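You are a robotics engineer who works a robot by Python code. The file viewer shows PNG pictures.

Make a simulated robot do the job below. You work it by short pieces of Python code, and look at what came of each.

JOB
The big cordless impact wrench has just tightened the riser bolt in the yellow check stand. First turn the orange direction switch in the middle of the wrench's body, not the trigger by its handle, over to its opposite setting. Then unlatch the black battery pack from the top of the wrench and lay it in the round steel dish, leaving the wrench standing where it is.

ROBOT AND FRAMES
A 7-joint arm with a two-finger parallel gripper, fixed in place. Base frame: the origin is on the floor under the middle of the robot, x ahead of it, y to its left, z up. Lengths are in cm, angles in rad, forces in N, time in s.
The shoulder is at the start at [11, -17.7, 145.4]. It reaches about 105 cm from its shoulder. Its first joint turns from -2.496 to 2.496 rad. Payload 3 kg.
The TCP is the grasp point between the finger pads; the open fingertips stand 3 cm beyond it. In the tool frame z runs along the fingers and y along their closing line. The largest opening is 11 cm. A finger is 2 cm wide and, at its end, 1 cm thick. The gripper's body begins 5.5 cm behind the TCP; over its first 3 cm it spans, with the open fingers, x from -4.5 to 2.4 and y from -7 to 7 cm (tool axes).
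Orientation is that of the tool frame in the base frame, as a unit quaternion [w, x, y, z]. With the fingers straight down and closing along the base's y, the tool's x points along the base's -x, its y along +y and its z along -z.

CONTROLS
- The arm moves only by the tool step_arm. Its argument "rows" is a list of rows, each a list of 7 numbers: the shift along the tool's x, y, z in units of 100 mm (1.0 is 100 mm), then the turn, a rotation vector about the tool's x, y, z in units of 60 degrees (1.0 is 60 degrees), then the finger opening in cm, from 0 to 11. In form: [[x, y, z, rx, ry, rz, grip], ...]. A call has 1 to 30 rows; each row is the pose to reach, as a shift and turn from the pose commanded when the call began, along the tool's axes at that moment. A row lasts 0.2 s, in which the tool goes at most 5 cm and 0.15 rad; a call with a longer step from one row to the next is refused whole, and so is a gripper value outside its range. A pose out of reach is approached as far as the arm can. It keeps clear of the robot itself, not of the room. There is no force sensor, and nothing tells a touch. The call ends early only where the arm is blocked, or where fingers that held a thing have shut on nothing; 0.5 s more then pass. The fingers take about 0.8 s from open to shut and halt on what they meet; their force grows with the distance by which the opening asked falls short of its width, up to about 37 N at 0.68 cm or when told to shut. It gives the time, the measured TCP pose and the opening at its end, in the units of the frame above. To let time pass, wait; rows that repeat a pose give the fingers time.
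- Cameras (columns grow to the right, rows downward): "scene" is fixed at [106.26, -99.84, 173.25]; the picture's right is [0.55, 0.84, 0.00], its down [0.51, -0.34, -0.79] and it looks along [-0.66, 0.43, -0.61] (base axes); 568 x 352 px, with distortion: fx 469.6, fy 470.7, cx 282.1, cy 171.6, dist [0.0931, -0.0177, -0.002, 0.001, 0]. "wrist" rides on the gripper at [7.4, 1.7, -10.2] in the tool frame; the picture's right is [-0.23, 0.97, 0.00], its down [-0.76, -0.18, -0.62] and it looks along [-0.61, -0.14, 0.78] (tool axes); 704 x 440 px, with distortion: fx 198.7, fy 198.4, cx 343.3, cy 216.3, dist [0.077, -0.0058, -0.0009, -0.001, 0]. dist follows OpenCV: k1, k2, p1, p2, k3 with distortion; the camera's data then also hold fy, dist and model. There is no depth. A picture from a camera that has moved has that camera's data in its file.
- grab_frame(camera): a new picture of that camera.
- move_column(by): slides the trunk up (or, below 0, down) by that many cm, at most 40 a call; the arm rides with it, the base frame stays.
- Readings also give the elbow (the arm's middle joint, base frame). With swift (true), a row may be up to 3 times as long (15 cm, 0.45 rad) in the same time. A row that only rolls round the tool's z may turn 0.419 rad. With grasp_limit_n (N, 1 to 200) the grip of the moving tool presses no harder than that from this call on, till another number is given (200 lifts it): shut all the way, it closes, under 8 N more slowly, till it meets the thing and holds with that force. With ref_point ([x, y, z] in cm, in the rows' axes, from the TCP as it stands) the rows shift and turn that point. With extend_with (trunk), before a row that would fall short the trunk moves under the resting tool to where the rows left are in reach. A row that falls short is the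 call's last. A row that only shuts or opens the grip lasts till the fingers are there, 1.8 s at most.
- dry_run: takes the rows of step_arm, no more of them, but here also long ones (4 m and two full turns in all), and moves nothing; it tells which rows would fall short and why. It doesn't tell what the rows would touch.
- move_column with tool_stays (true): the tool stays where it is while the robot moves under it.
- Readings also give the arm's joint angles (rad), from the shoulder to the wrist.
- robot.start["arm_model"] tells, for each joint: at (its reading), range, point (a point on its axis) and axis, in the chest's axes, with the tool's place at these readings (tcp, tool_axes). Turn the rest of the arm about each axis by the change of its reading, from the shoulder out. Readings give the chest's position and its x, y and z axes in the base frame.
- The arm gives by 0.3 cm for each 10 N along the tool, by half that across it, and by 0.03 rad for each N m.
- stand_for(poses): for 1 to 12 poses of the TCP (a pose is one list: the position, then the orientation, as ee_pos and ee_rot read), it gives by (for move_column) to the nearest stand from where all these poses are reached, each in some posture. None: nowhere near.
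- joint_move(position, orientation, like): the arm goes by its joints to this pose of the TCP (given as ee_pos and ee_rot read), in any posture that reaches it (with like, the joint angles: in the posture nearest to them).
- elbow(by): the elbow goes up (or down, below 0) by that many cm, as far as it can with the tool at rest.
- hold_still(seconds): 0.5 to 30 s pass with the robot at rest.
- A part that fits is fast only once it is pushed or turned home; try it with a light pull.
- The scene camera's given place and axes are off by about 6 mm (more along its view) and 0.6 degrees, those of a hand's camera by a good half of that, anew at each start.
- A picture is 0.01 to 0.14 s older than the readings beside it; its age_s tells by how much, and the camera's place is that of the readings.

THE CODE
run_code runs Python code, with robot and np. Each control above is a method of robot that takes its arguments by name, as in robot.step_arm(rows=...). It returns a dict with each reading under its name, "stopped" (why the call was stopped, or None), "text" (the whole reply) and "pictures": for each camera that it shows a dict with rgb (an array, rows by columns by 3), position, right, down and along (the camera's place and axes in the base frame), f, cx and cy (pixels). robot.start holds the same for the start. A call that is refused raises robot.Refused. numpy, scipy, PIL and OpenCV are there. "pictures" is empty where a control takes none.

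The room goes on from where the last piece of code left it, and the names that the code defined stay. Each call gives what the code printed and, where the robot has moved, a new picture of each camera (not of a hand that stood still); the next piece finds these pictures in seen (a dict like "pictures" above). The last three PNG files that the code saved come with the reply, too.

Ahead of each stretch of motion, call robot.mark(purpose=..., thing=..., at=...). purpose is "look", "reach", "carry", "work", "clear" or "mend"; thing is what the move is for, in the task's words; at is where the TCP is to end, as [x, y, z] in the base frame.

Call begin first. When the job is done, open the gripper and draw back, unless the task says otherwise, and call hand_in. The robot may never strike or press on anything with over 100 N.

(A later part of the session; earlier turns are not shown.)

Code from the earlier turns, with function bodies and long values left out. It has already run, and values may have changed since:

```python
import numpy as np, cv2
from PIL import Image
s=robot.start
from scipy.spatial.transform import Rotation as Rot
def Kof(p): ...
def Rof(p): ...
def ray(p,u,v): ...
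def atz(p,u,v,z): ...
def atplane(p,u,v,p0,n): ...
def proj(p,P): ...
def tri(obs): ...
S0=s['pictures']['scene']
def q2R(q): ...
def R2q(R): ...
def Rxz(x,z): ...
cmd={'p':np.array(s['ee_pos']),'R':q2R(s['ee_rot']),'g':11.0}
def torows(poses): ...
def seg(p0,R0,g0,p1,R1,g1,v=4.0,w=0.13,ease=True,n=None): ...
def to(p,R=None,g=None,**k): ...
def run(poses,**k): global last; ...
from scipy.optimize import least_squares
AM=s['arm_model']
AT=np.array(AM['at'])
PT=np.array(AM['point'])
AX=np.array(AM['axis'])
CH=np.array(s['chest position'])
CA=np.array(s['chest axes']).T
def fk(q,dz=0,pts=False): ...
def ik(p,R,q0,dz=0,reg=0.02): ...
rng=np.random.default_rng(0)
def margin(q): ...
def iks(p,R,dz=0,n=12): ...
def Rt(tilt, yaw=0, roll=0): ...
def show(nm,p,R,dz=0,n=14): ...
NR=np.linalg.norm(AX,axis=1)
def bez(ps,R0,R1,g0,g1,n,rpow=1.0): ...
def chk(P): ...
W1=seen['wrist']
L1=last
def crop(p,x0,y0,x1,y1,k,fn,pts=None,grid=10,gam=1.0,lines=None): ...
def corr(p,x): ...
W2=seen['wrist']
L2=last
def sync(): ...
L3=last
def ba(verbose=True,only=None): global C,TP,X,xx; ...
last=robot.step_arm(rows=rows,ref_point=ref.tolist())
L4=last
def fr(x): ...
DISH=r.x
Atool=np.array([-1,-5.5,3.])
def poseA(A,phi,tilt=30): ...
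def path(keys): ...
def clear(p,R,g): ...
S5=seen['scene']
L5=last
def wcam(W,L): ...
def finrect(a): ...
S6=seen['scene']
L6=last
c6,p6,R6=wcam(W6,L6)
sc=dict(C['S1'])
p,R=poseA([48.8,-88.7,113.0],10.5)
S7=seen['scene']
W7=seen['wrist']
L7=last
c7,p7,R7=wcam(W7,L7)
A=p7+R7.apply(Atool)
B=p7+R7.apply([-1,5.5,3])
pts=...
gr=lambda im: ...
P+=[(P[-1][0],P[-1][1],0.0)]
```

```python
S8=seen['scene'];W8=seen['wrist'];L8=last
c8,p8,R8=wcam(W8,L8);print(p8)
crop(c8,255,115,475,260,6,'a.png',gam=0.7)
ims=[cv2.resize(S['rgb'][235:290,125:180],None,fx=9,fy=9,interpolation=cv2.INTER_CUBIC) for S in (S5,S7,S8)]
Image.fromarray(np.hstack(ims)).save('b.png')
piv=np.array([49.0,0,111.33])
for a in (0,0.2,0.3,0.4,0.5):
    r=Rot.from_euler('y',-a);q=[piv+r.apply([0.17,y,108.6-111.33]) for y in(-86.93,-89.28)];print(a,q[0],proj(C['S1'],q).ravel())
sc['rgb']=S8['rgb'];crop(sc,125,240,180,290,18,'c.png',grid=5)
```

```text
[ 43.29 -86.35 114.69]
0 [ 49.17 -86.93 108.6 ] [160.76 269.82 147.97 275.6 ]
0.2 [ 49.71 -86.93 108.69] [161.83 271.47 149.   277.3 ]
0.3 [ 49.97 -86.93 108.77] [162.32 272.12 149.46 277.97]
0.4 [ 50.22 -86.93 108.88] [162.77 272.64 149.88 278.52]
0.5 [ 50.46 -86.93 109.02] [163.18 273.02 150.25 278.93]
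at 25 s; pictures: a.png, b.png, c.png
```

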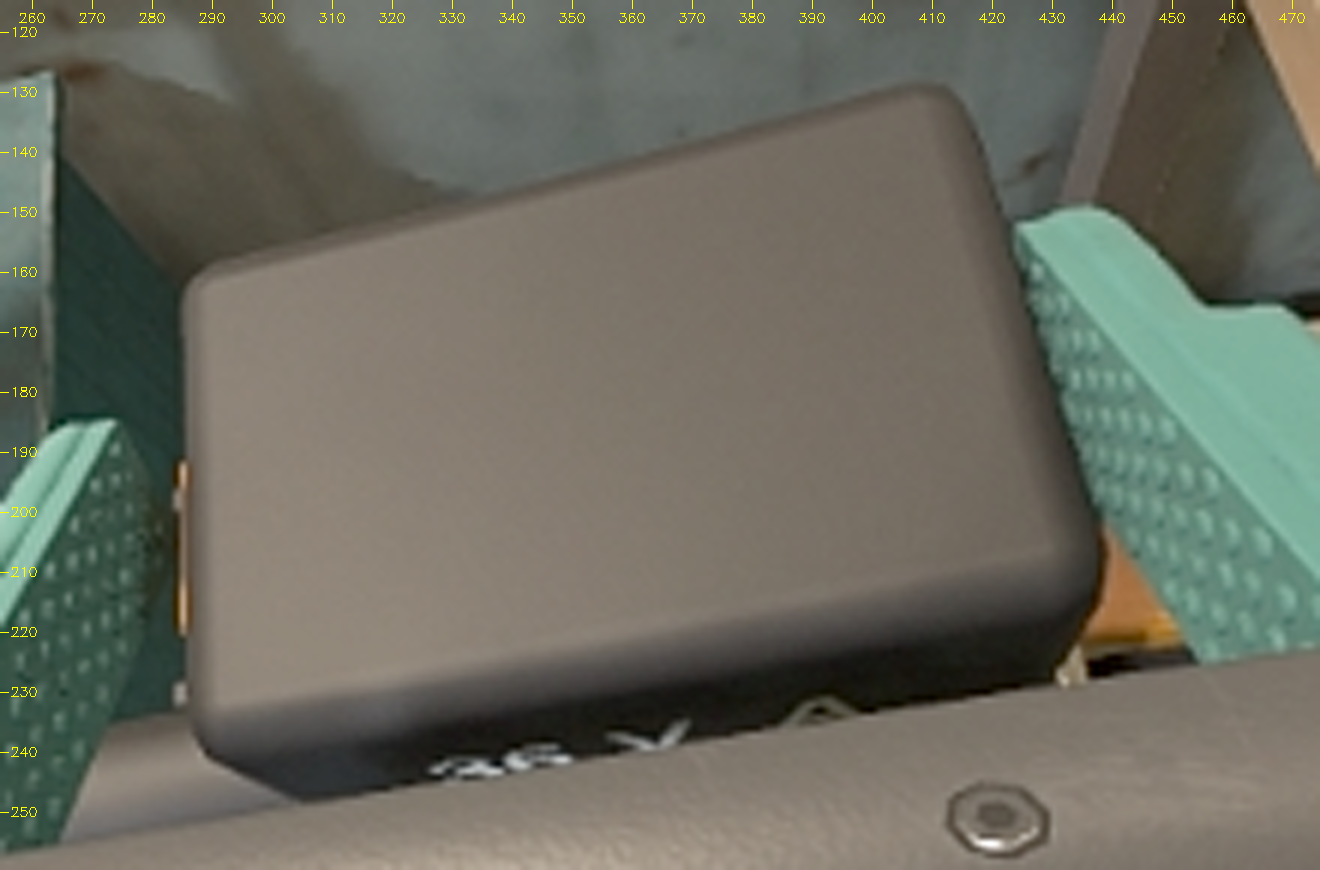

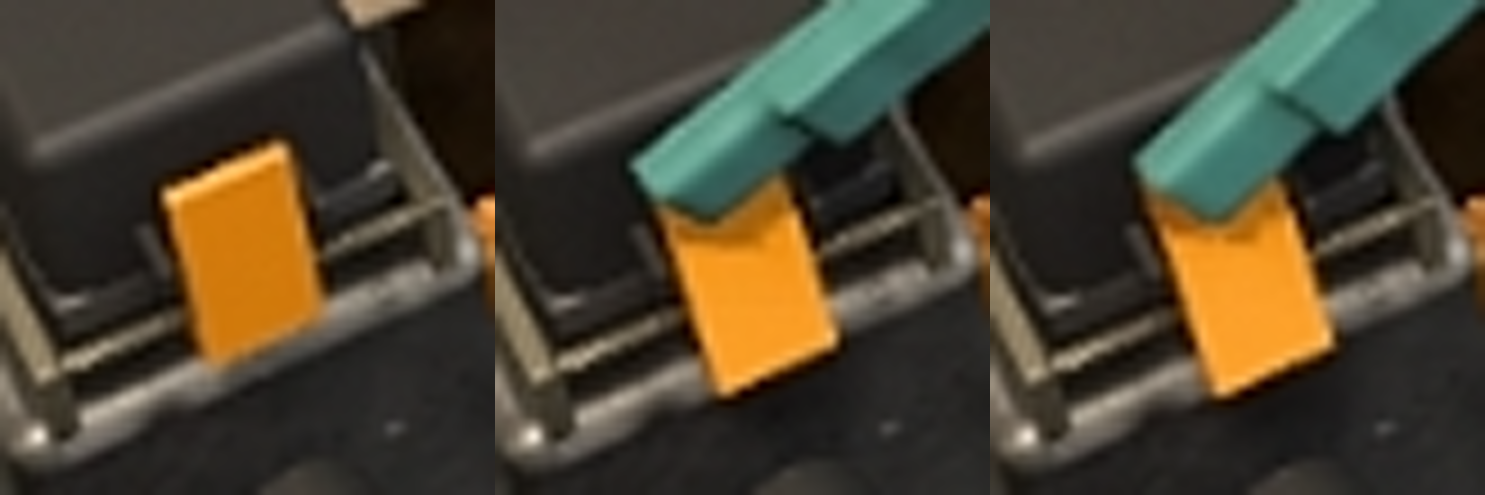

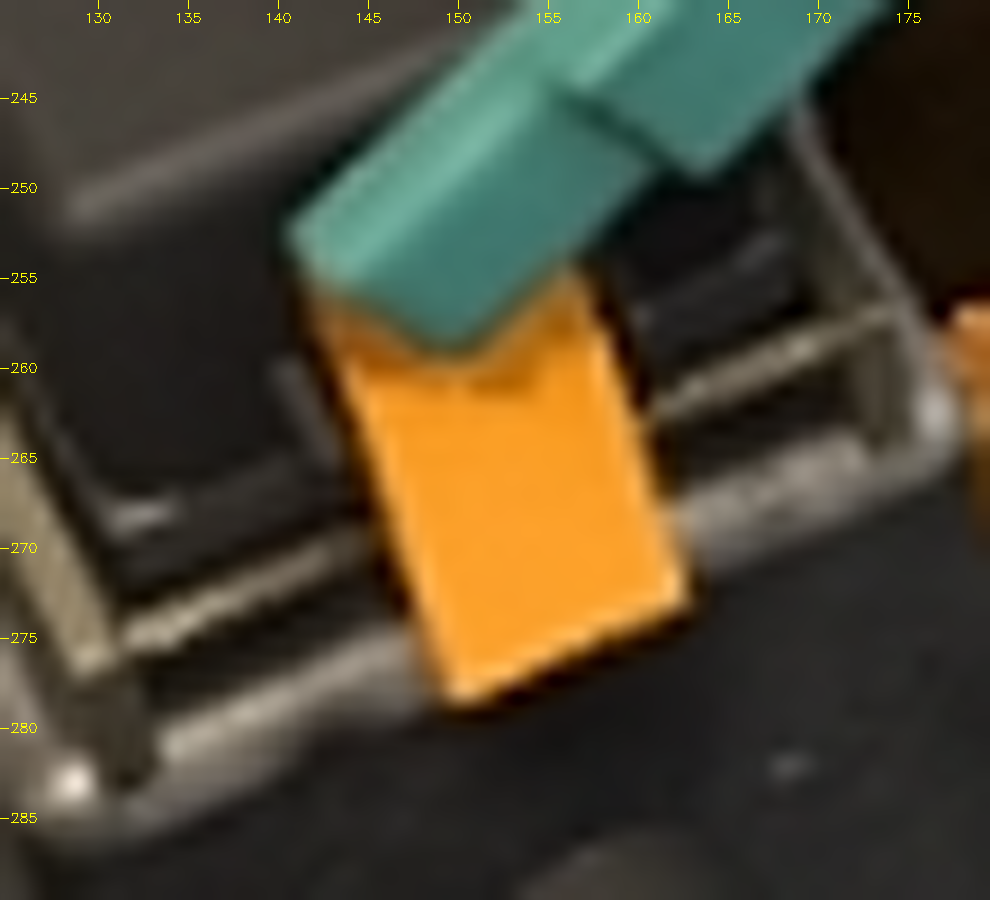

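```python
PG=cmd['p'].copy();RGp=cmd['R']
robot.mark(purpose='carry',thing='black battery pack',at=(PG+[0,0,6]).tolist())
run(to(PG+[0,0,1.6],n=5))
```

```text
time_s: 26.6
ee_pos: [43.01, -86.38, 115.89]
ee_rot: [-0.339, -0.605, 0.624, -0.36]
gripper_width: 10.03
joint angles: [1.574, 0.305, -0.532, 0.267, -1.161, -0.407, -2.644]
elbow: [34.41, -48.13, 118.71]
joints allow a turn about the tool's z of: [5.76, -0.349]
trunk travel left (down, up): [-76.1, 12.9]
chest position: [0.15, -0.48, 136.81]
chest axes: [[1.0, -0.0003, -0.0006], [0.0003, 1.0, 0.0041], [0.0006, -0.0041, 1.0]]
err [-0.39  0.02 -0.33] [ 0.75 -0.24 -0.47]
at 27 s; pictures: scene, wrist
```

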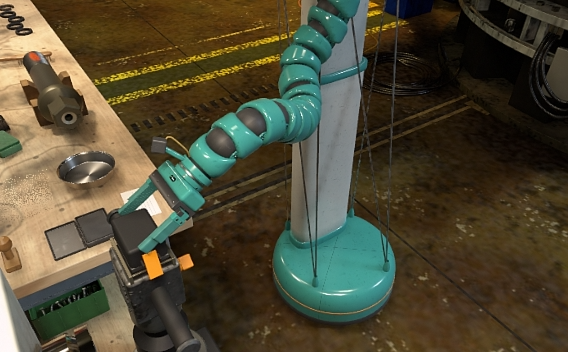

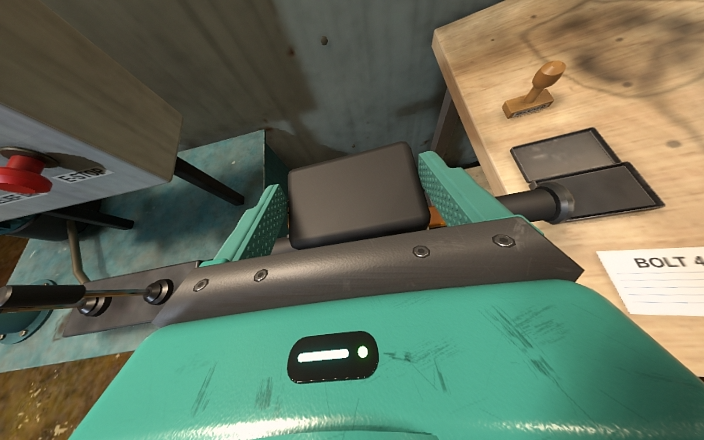

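```python
S9=seen['scene'];W9=seen['wrist'];L9=last
c9,p9,R9=wcam(W9,L9);print(p9,p9+R9.apply([-1,-5.02,3]),p9+R9.apply([-1,5.02,3]))
pts=[[38.13,-91,114.0],[38.13,-86,114.0],[47.8,-91,114.0],[47.8,-86,114.0]]
crop(c9,255,115,475,260,6,'a.png',gam=0.7,pts=pts)
ims=[cv2.resize((255*(S['rgb'][235:290,125:180]/255.)**.7).astype(np.uint8),None,fx=9,fy=9,interpolation=cv2.INTER_CUBIC) for S in (S5,S8,S9)]
Image.fromarray(np.hstack(ims)).save('b.png')
sc['rgb']=S9['rgb'];crop(sc,100,195,200,290,11,'c.png',gam=0.7,pts=pts)
print(cv2.phaseCorrelate(gr(S0['rgb']),gr(S9['rgb'])))
```

```text
[ 43.05 -86.4  115.84] [ 48.14 -88.51 113.64] [ 38.11 -88.42 113.25]
((0.042627885803369736, 0.21339853735064196), 1.0033397044664547)
at 27 s; pictures: a.png, b.png, c.png
```

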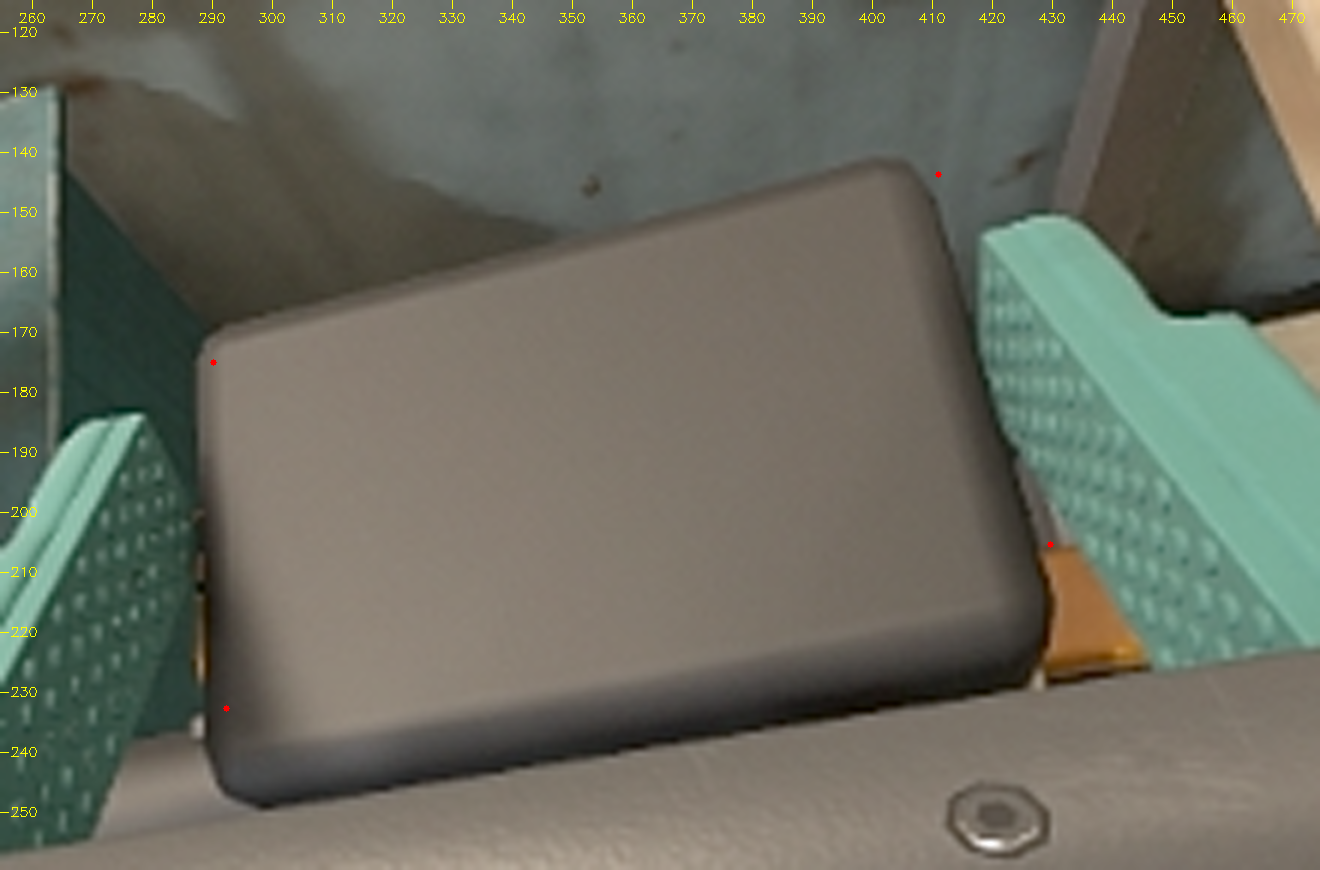

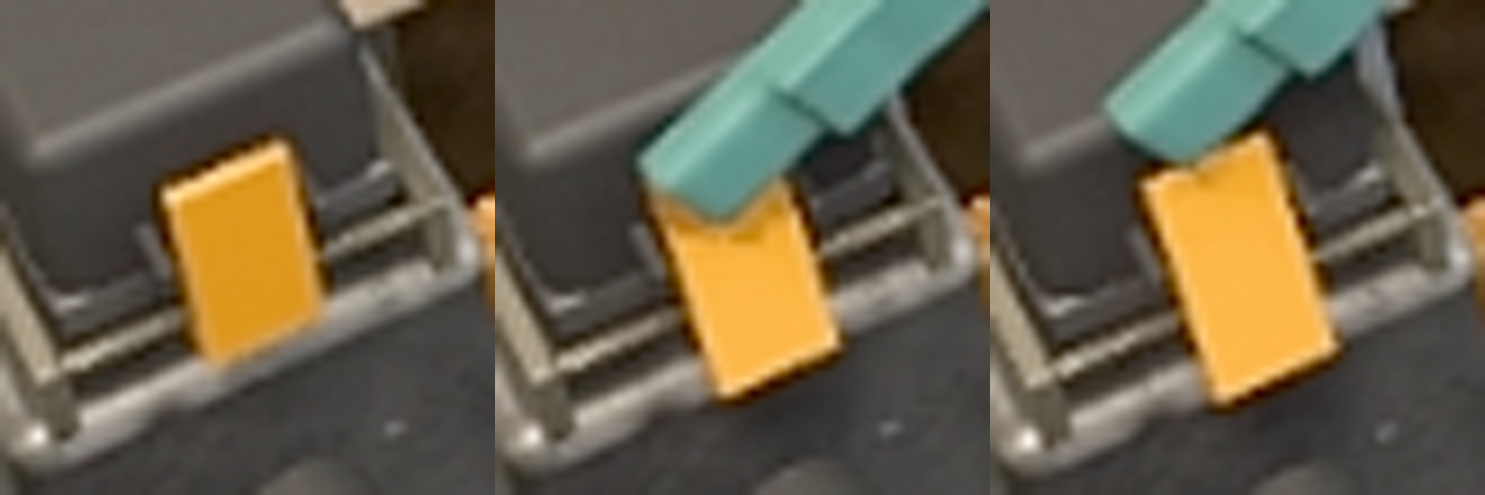

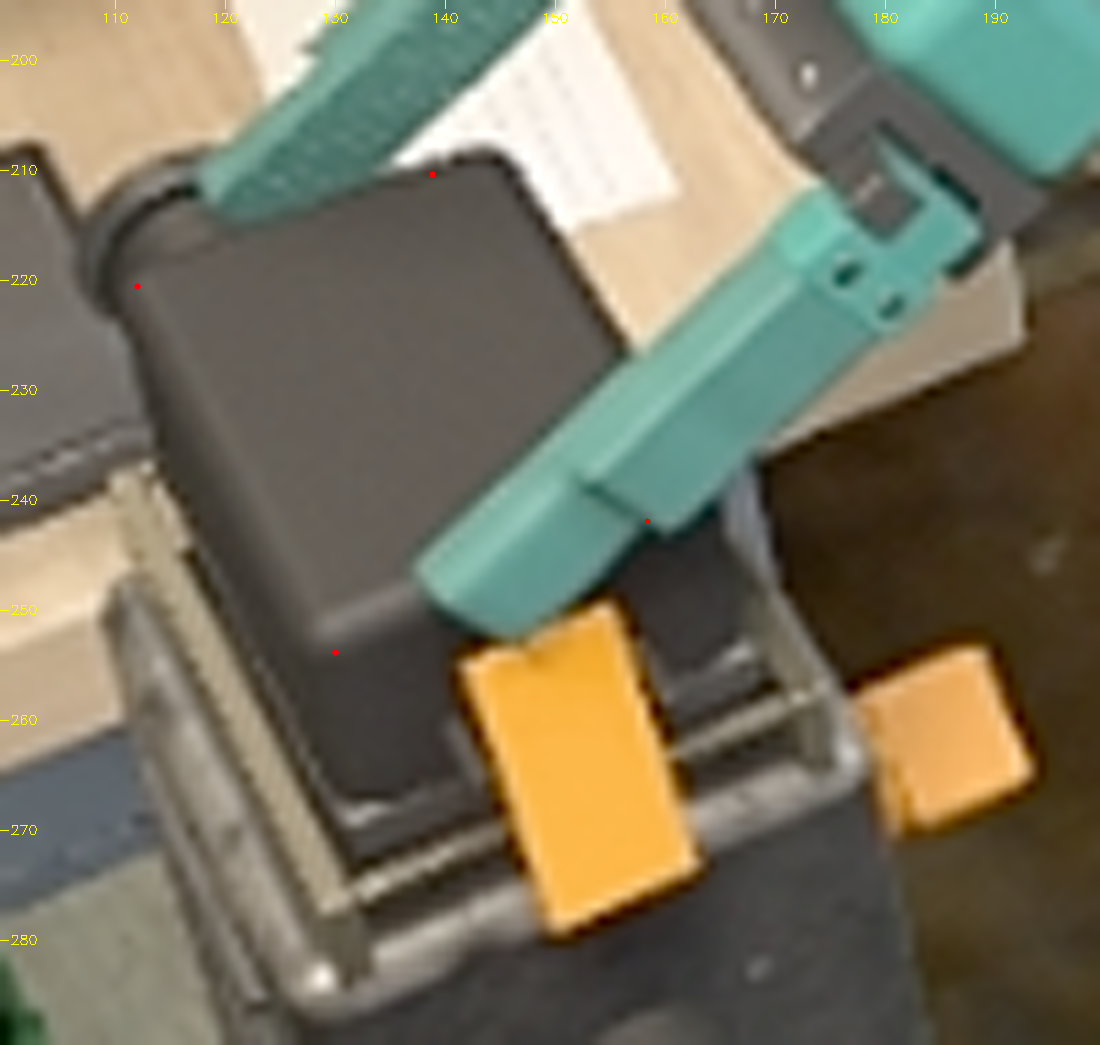

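```python
Ls=[s,L1,L2,L3,L4,L5,L6,L7,L8,L9]
NS=np.round(NR).astype(int);UA=AX/NR[:,None]
MJ=[1,2,3,5];nxt={1:PT[2]-PT[0]+[0,0,10],2:PT[3]-PT[1],3:PT[5]-PT[2],5:np.array([1,0.3,-1.])}
def subs(par):
    out={}
    for k,j in enumerate(MJ):
        a=UA[j];m=nxt[j]-a*(nxt[j]@a);m/=np.linalg.norm(m);m=Rot.from_rotvec(a*par[2*k]).apply(m);n=NS[j]
        ps=[np.zeros(3)]
        for i in range(n-1): ps.append(ps[-1]+par[2*k+1]*Rot.from_rotvec(a*AT[j]*(i-(n-2)/2)).apply(m))
        ps=np.array(ps);out[j]=ps-ps.mean(0)+PT[j]
    return out
def fk2(q,SB):
    R=np.eye(3);t=np.zeros(3);ps=[]
    for i in range(7):
        Ri=cv2.Rodrigues(UA[i]*(q[i]-AT[i]))[0];w=[]
        for P_ in SB.get(i,[PT[i]]):
            w.append(R@P_+t);t=t+R@(P_-Ri@P_);R=R@Ri
        ps.append(np.mean(w,0))
    return np.array(ps+[R@np.array(AM['tcp'])+t]),R@np.array(AM['tool_axes']).T
def fm(par):
    SB=subs(par);r=[]
    for L in Ls:
        ps,_=fk2(L['joint angles'],SB);w=ps@np.array(L['chest axes'])+L['chest position']
        r+=list(w[-1]-L['ee_pos'])+list(w[3]-L['elbow'])
    return np.array(r)
best=min((least_squares(fm,np.ravel([[rng.uniform(-1,1),6] for _ in MJ])) for _ in range(6)),key=lambda r:r.cost)
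print(best.x,np.abs(best.fun).max());SB=subs(best.x)
def fk(q,dz=0,pts=False):
    ps,R=fk2(q,SB);w=ps@CA.T+CH+[0,0,dz]
    return w if pts else (w[-1],CA@R)
for t in (0,20,35,50,70,90):
  for yaw in (90,-90):
    R=Rt(t,yaw);pp=np.array([42.95,-88.15,112.3])-R.apply([0,0,1.5])
    print(t,yaw,robot.stand_for(poses=[pp.tolist()+R2q(R),(pp+[0,0,4]).tolist()+R2q(R)])['text']);show('',pp,R,0,8)
```

```text
[ 0.17  7.65  1.5  19.87  1.91 11.71  2.1  13.73] 3.0319720510624535
0 90 by: None
0  2.76 0 []
0 -90 by: None
0  17.64 0 []
20 90 by: None
0  1.69 0 []
20 -90 by: None
0  15.57 0 []
35 90 by: None
0  12.52 0 []
35 -90 by: None
0  13.55 0 []
50 90 by: None
0  1.76 0 []
50 -90 by: None
0  11.28 0 []
70 90 by: None
0  3.07 0 []
70 -90 by: None
0  8.13 0 []
90 90 by: None
0  5.27 0 []
90 -90 by: None
0  5.26 0 []
at 27 s; pictures: scene, wrist
```

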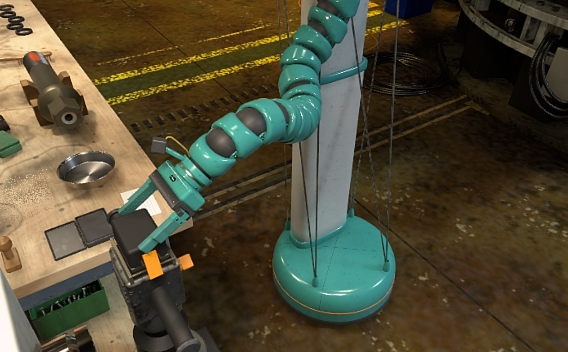

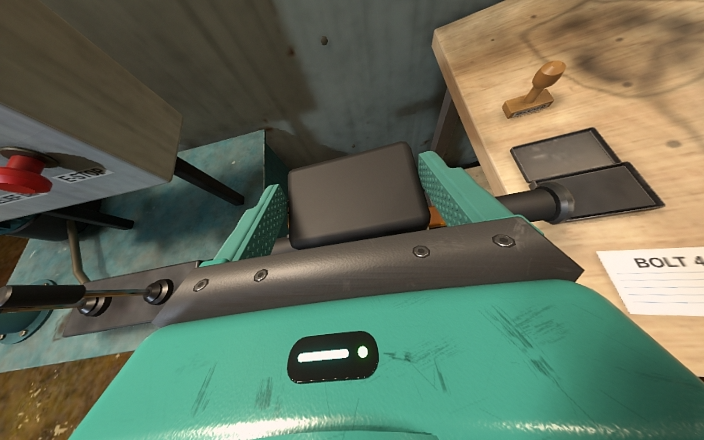

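```python
import time
def okp(pp,R):
    t=robot.stand_for(poses=[np.array(pp,float).tolist()+R2q(R)])['text'];return t.split(':')[1].strip()
t0=time.time()
for t in (10,30,45,60):
    R=Rt(t,90);pp=np.array([42.95,-88.15,112.5])-R.apply([0,0,1.5])
    print(t,'dy',[(dy,okp(pp+[0,dy,0],R)) for dy in (1,2,4,6)],'yaw',[(y,okp(np.array([42.95,-88.15,112.5])-Rt(t,y).apply([0,0,1.5]),Rt(t,y))) for y in (85,80,70)],time.time()-t0)
```

```text
10 dy [(1, '-20.0'), (2, '-20.0'), (4, '-20.0'), (6, '-10.0')] yaw [(85, '-20.0'), (80, '-20.0'), (70, '-10.0')] 0.40968918800354004
30 dy [(1, 'None'), (2, '-10.0'), (4, '-10.0'), (6, '-10.0')] yaw [(85, '-10.0'), (80, '-20.0'), (70, '-10.0')] 0.8181324005126953
45 dy [(1, 'None'), (2, '0.0'), (4, '-10.0'), (6, '0.0')] yaw [(85, 'None'), (80, '-10.0'), (70, '-10.0')] 1.4561707973480225
60 dy [(1, 'None'), (2, 'None'), (4, '0.0'), (6, '-10.0')] yaw [(85, 'None'), (80, 'None'), (70, '0.0')] 1.8996193408966064
at 27 s; pictures: scene, wrist
```

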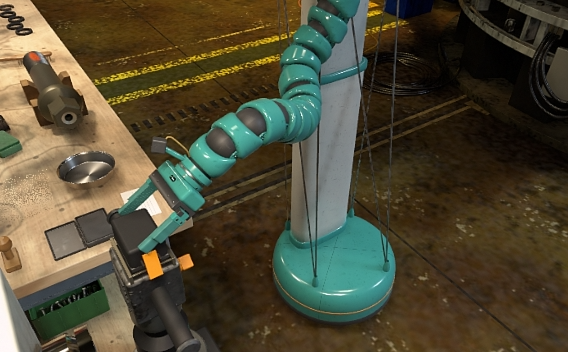

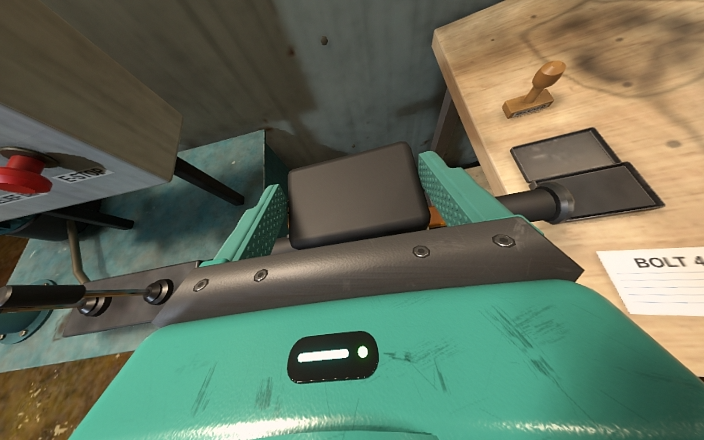

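```python
def shift(Sa,Sb,box):
    x0,y0,x1,y1=box
    g=lambda S:cv2.GaussianBlur(cv2.cvtColor(S['rgb'],cv2.COLOR_RGB2GRAY).astype(np.float32),(0,0),0.6)
    a=g(Sa)[y0:y1,x0:x1];b=g(Sb);M=np.array([[1,0,x0],[0,1,y0]],np.float32)
    try:
        cc,M=cv2.findTransformECC(a,b,M,cv2.MOTION_TRANSLATION,(3,100,1e-6),None,1);return np.round([M[0,2]-x0,M[1,2]-y0,cc],2).tolist()
    except cv2.error: return None
BX={'socket':(106,232,135,290),'handle cap':(172,332,204,350),'far handle':(103,206,116,226),'bat corner':(138,203,152,220),'band':(126,262,140,272),'bench':(40,225,75,262)}
for nm,S in [('S6',S6),('S7',S7),('S8',S8),('S9',S9)]:
    print(nm,{k:shift(S5,S,b) for k,b in BX.items()})
P0=np.array([45,-91,109.5]);print([proj(C['S1'],P0+d)[0]-proj(C['S1'],P0)[0] for d in np.eye(3)])
```

```text
S6 {'socket': [-0.01, -0.02, 0.98], 'handle cap': [0.01, -0.0, 1.0], 'far handle': [0.02, -0.03, 1.0], 'bat corner': [0.02, 0.05, 1.0], 'band': [0.01, -0.03, 1.0], 'bench': [0.01, -0.07, 0.99]}
S7 {'socket': [-0.0, -0.03, 0.98], 'handle cap': [0.01, 0.02, 1.0], 'far handle': [-0.01, -0.0, 1.0], 'bat corner': [-0.02, 0.03, 1.0], 'band': [0.03, -0.04, 1.0], 'bench': [0.0, -0.06, 0.99]}
S8 {'socket': [-0.02, -0.01, 0.98], 'handle cap': [-0.0, 0.0, 1.0], 'far handle': [0.01, 0.01, 1.0], 'bat corner': [1.68, 2.05, 0.79], 'band': [-0.01, -0.04, 1.0], 'bench': [-0.01, -0.06, 0.99]}
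S9 {'socket': [0.13, 0.23, 0.97], 'handle cap': [0.04, 0.58, 0.99], 'far handle': [0.11, -0.02, 1.0], 'bat corner': [0.77, 0.81, 0.97], 'band': [0.19, 0.38, 0.99], 'bench': [-0.01, -0.06, 0.99]}
[array([1.9, 3.6]), array([ 5.52, -2.36]), array([-1.05, -3.79])]
at 27 s; pictures: none, as the robot has not moved
```

```python
p=cmd['p']+[-0.38,0,0]
robot.mark(purpose='mend',thing='black battery pack',at=p.tolist())
run(to(p,n=2))
```

```text
time_s: 27.2
ee_pos: [42.92, -86.5, 115.78]
ee_rot: [-0.338, -0.604, 0.625, -0.361]
gripper_width: 10.02
joint angles: [1.578, 0.304, -0.534, 0.271, -1.159, -0.405, -2.655]
elbow: [34.49, -47.97, 118.87]
joints allow a turn about the tool's z of: [5.76, -0.349]
trunk travel left (down, up): [-76.1, 12.9]
chest position: [0.1, -0.55, 136.85]
chest axes: [[1.0, 0.0003, -0.0012], [-0.0003, 1.0, 0.0043], [0.0012, -0.0043, 1.0]]
err [-0.1  -0.1  -0.44] [ 0.75 -0.47 -0.53]
at 27 s; pictures: scene, wrist
```

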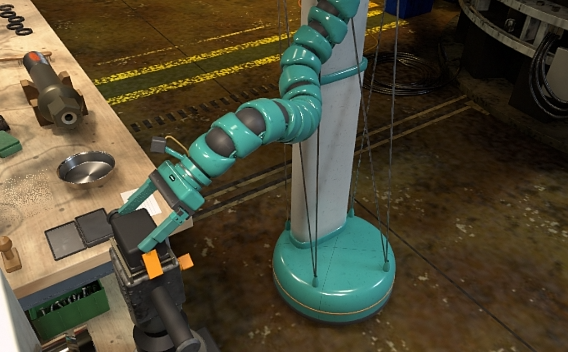

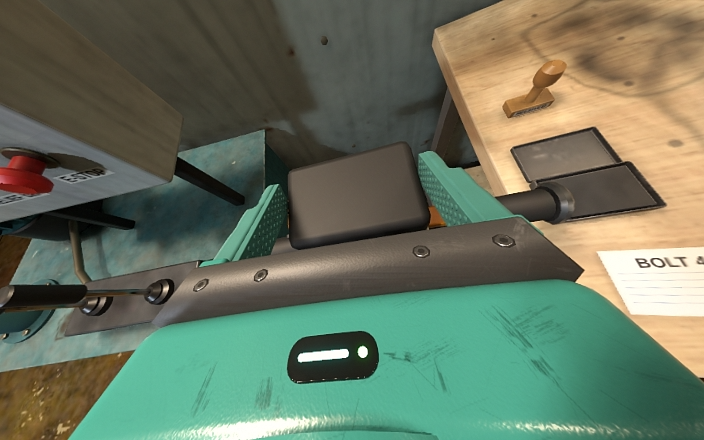

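```python
S10=seen['scene'];W10=seen['wrist'];L10=last
BX['bat top']=(120,244,134,258);BX['switch']=(178,250,197,272);BX['tab']=(144,265,167,282)
for nm,S in [('S8',S8),('S9',S9),('S10',S10)]:
    print(nm,{k:shift(S7,S,b) for k,b in BX.items()})
WB={'batTL':(280,160,300,180),'batTR':(390,135,412,155),'batB':(300,232,330,246),'ink':(505,120,670,225),'stamp':(495,55,570,125),'estop':(0,140,120,200),'wall':(280,30,340,65),'paper':(590,240,700,320)}
print('9->10',{k:shift(W9,W10,b) for k,b in WB.items()})
print('8->9',{k:shift(W8,W9,b) for k,b in WB.items() if k[:3]!='bat'})
ims=[cv2.resize((255*(S['rgb'][235:290,125:180]/255.)**.6).astype(np.uint8),None,fx=9,fy=9,interpolation=cv2.INTER_CUBIC) for S in (S5,S9,S10)]
Image.fromarray(np.hstack(ims)).save('b.png')
crop(W1,425,0,560,75,10,'a.png',gam=0.6)
crop(W2,425,45,540,190,8,'c.png',gam=0.6)
```

```text
S8 {'socket': [-0.02, 0.02, 1.0], 'handle cap': [-0.01, 0.01, 1.0], 'far handle': [-0.0, 0.02, 1.0], 'bat corner': [1.7, 2.01, 0.79], 'band': [-0.03, -0.02, 1.0], 'bench': [-0.01, 0.0, 1.0], 'bat top': [0.02, 0.06, 1.0], 'switch': [0.0, 0.06, 1.0], 'tab': [0.09, 0.14, 1.0]}
S9 {'socket': [0.19, 0.26, 0.99], 'handle cap': [0.03, 0.56, 0.99], 'far handle': [0.1, -0.01, 1.0], 'bat corner': [0.79, 0.75, 0.97], 'band': [0.17, 0.38, 1.0], 'bench': [-0.01, 0.0, 1.0], 'bat top': [0.38, 0.38, 1.0], 'switch': [0.21, 0.43, 0.99], 'tab': [0.22, 0.64, 1.0]}
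S10 {'socket': [-0.01, 0.01, 1.0], 'handle cap': [-0.14, 0.15, 1.0], 'far handle': [0.14, 0.06, 1.0], 'bat corner': [0.58, 0.59, 0.97], 'band': [-0.05, 0.06, 1.0], 'bench': [-0.01, -0.0, 1.0], 'bat top': [0.04, -0.02, 1.0], 'switch': [0.06, 0.23, 0.99], 'tab': [0.05, 0.23, 1.0]}
9->10 {'batTL': [-0.0, -0.01, 1.0], 'batTR': [0.06, 0.03, 1.0], 'batB': [0.27, -0.06, 1.0], 'ink': [0.75, -0.32, 1.0], 'stamp': [0.52, -0.64, 1.0], 'estop': [1.14, 0.46, 0.99], 'wall': [0.04, -0.06, 1.0], 'paper': [1.18, 0.19, 0.99]}
8->9 {'ink': [-8.05, 1.99, 0.94], 'stamp': [-5.71, 2.81, 0.98], 'estop': [9.83, 7.26, 0.9], 'wall': [-1.14, 3.89, 1.0], 'paper': [-11.13, -2.31, 0.88]}
at 27 s; pictures: b.png, a.png, c.png
```

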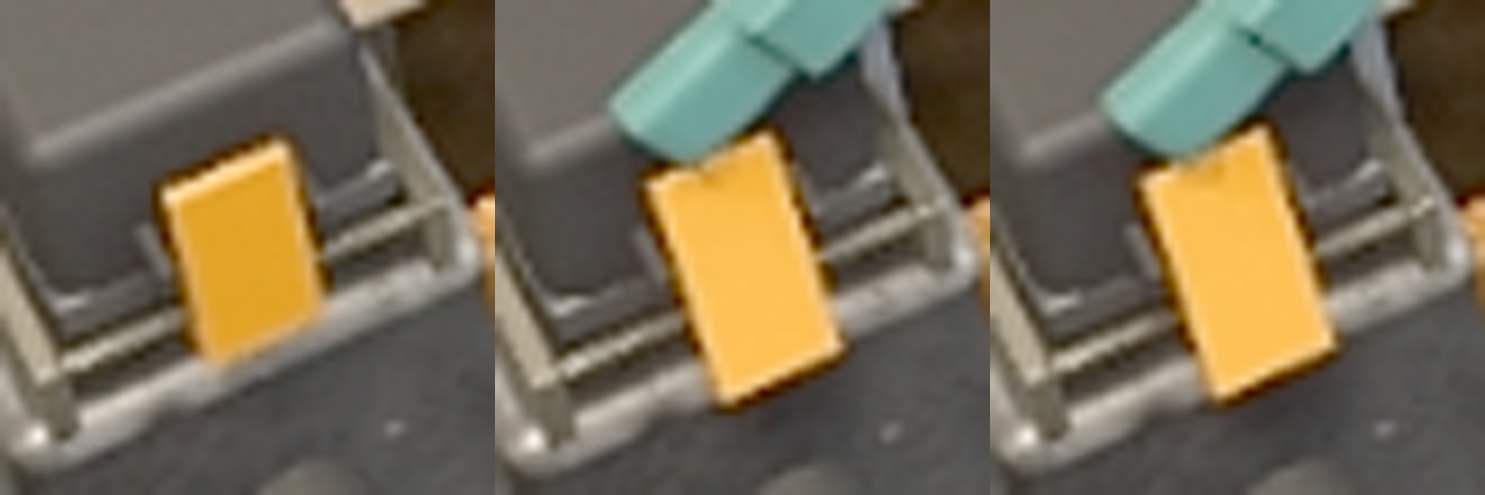

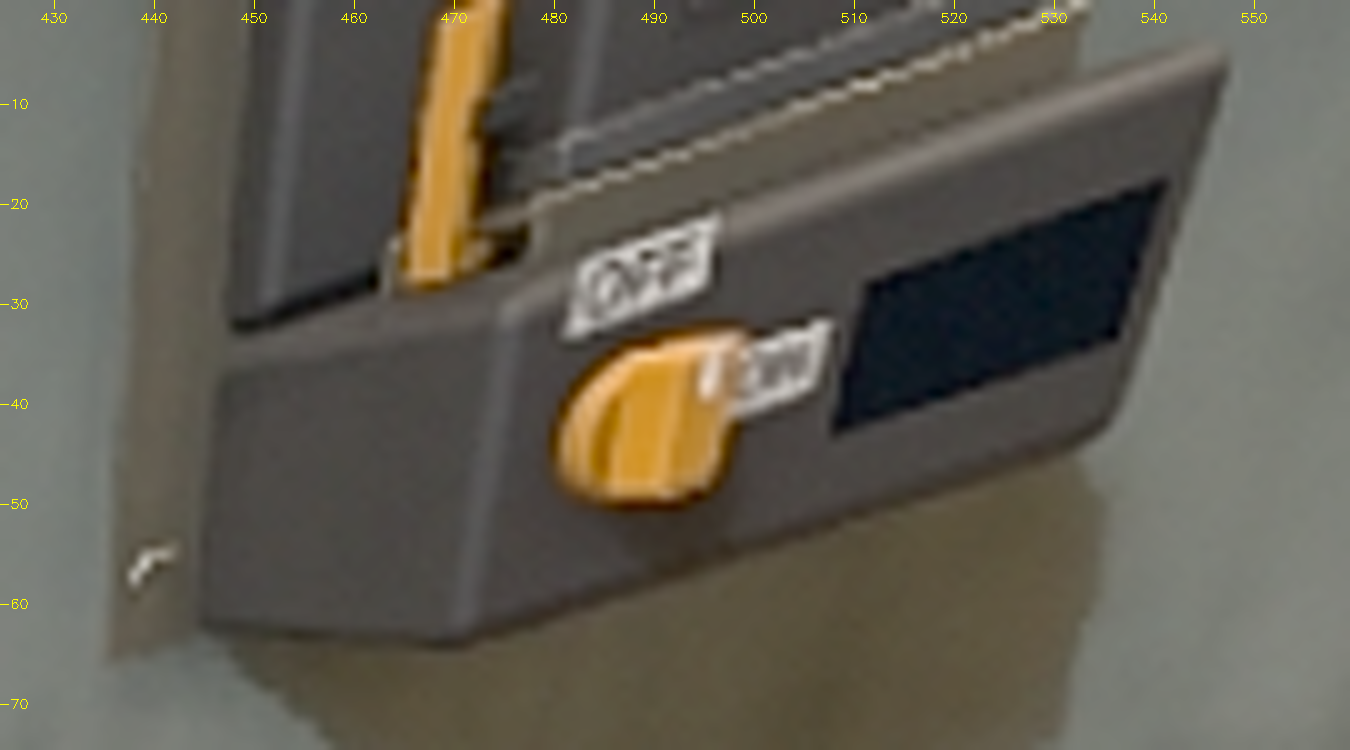

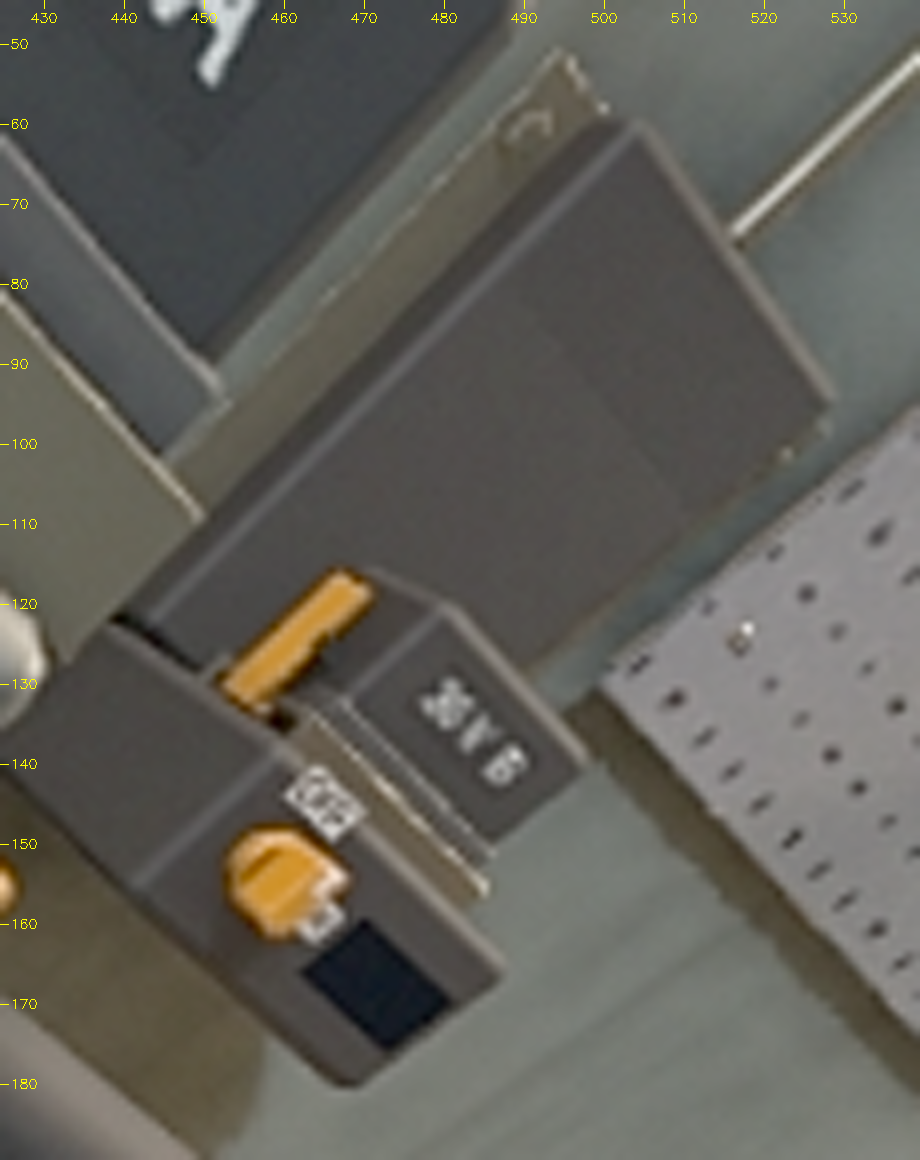

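```python
p=cmd['p']+[0,0,0.6]
robot.mark(purpose='carry',thing='black battery pack',at=(cmd['p']+[0,0,5]).tolist())
run(to(p,n=3))
```

```text
time_s: 28.2
ee_pos: [42.93, -86.52, 115.81]
ee_rot: [-0.334, -0.607, 0.625, -0.359]
gripper_width: 10.03
joint angles: [1.581, 0.305, -0.538, 0.271, -1.152, -0.41, -2.663]
elbow: [34.19, -47.49, 119.0]
joints allow a turn about the tool's z of: [5.76, -0.349]
trunk travel left (down, up): [-76.1, 12.9]
chest position: [0.25, -0.74, 136.8]
chest axes: [[1.0, 0.0, -0.0019], [0.0, 1.0, 0.0056], [0.0019, -0.0056, 1.0]]
err [-0.09 -0.12 -1.01] [ 1.29 -0.48 -0.23]
at 28 s; pictures: scene, wrist
```

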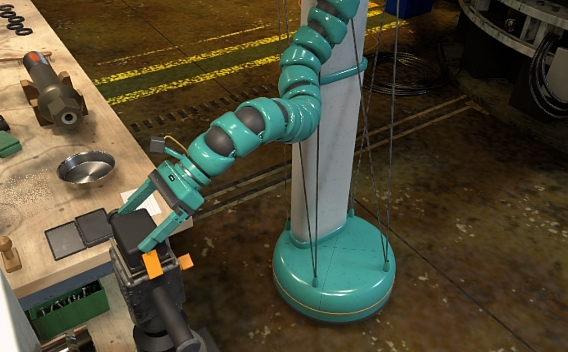

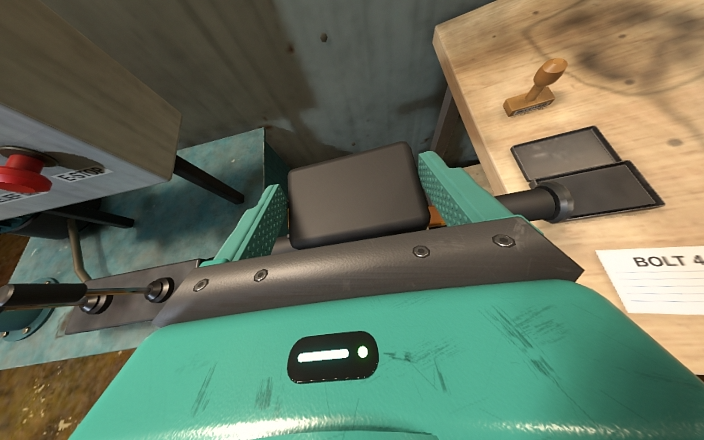

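```python
S11=seen['scene'];W11=seen['wrist'];L11=last
print('S11',{k:shift(S7,S11,b) for k,b in BX.items()})
print('10->11',{k:shift(W10,W11,b) for k,b in WB.items()})
def jac(q):
    q=np.array(q,float);p,R=fk(q);J=[]
    for i in range(7):
        d=q.copy();d[i]+=1e-4;p2,R2=fk(d);J.append(np.r_[(p2-p)/100,cv2.Rodrigues(R2@R.T)[0][:,0]]/1e-4/NR[i])
    return np.array(J).T
print(jac(AT));print(jac(L11['joint angles']))
```

```text
S11 {'socket': [-0.02, 0.16, 1.0], 'handle cap': [-0.08, 0.29, 1.0], 'far handle': [0.1, 0.06, 1.0], 'bat corner': [0.51, 0.67, 0.97], 'band': [-0.08, 0.21, 1.0], 'bench': [-0.01, -0.0, 1.0], 'bat top': [0.01, 0.16, 1.0], 'switch': [0.03, 0.26, 0.99], 'tab': [0.01, 0.39, 1.0]}
10->11 {'batTL': [-0.12, -0.15, 1.0], 'batTR': [0.05, -0.11, 1.0], 'batB': [0.58, -0.05, 1.0], 'ink': [-0.45, -0.85, 1.0], 'stamp': [0.66, -1.5, 1.0], 'estop': [-1.68, -1.39, 0.99], 'wall': [-0.44, -3.04, 1.0], 'paper': [-2.28, -1.21, 0.99]}
[[-0.06  0.04  0.15  0.16 -0.08  0.19 -0.  ]
 [-0.58 -0.08 -0.4   0.09  0.27  0.06 -0.  ]
 [ 0.    0.2   0.17  0.2  -0.    0.   -0.  ]
 [ 0.   -0.9   0.16  0.1   0.85  0.3   0.  ]
 [ 0.   -0.43 -0.34 -0.93  0.27 -0.95 -0.  ]
 [-1.    0.   -0.93  0.36  0.46  0.   -1.  ]]
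[[-0.7  -0.   -0.45 -0.19  0.24  0.09  0.  ]
 [-0.32 -0.13 -0.23 -0.07  0.06 -0.06 -0.  ]
 [-0.    0.6  -0.18  0.26 -0.1   0.19  0.  ]
 [ 0.   -1.    0.01 -0.48  0.4  -0.91  0.02]
 [-0.    0.01  0.61 -0.69 -0.72 -0.23 -0.86]
 [-1.    0.   -0.79 -0.54  0.56  0.35 -0.51]]
at 28 s; pictures: none, as the robot has not moved
```

```python
run(to(cmd['p']+[-0.03,0.05,0.7],n=3))
```

```text
time_s: 29.5
ee_pos: [43.08, -86.29, 117.59]
ee_rot: [-0.343, -0.607, 0.619, -0.362]
gripper_width: 10.02
joint angles: [1.578, 0.311, -0.543, 0.274, -1.162, -0.414, -2.679]
elbow: [34.27, -47.85, 119.74]
joints allow a turn about the tool's z of: [5.76, -0.349]
trunk travel left (down, up): [-76.1, 12.9]
chest position: [0.25, -0.5, 136.8]
chest axes: [[1.0, 0.0001, -0.0016], [0.0, 1.0, 0.0042], [0.0016, -0.0042, 1.0]]
err [0.09 0.06 0.07] [ 0.2   0.18 -0.07]
at 29 s; pictures: scene, wrist
```

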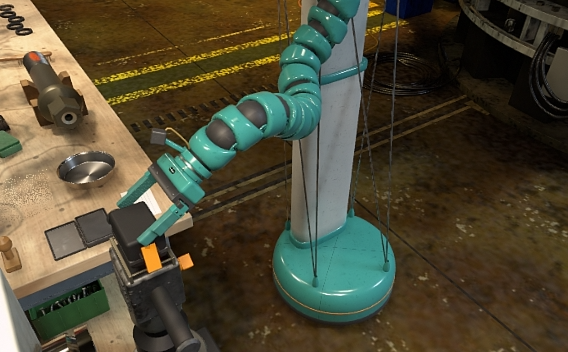

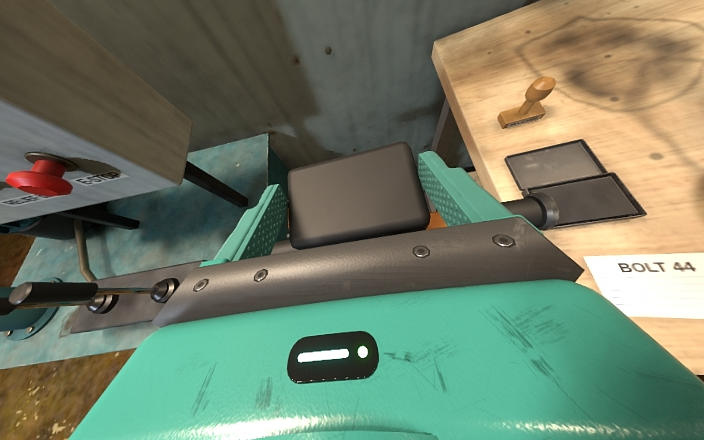

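```python
S12=seen['scene'];W12=seen['wrist'];L12=last
print('S12',{k:shift(S7,S12,BX[k]) for k in('handle cap','switch','bench')})
print('10->12',{k:shift(W10,W12,b) for k,b in WB.items() if k[:3]=='bat'})
sc['rgb']=S12['rgb'];crop(sc,100,190,200,295,10,'a.png',gam=0.6)
th=np.linspace(0,2*np.pi,25)[:-1]
circ=lambda r,z,c=DISH:[[c[0]+r*np.cos(t),c[1]+r*np.sin(t),z] for t in th]
crop(sc,45,140,130,200,14,'b.png',pts=circ(DISH[3],DISH[2])+circ(6.9,91)+[[DISH[0],DISH[1],91]])
crop(c6,590,180,704,290,10,'c.png',pts=circ(DISH[3],DISH[2])+circ(6.9,91)+[[DISH[0],DISH[1],91]])
```

```text
S12 {'handle cap': [-0.11, 0.13, 1.0], 'switch': [0.01, 0.17, 0.99], 'bench': [-0.01, 0.0, 1.0]}
10->12 {'batTL': [-0.08, -0.25, 1.0], 'batTR': [-0.03, 0.26, 0.99], 'batB': [0.35, -0.02, 1.0]}
at 29 s; pictures: a.png, b.png, c.png
```

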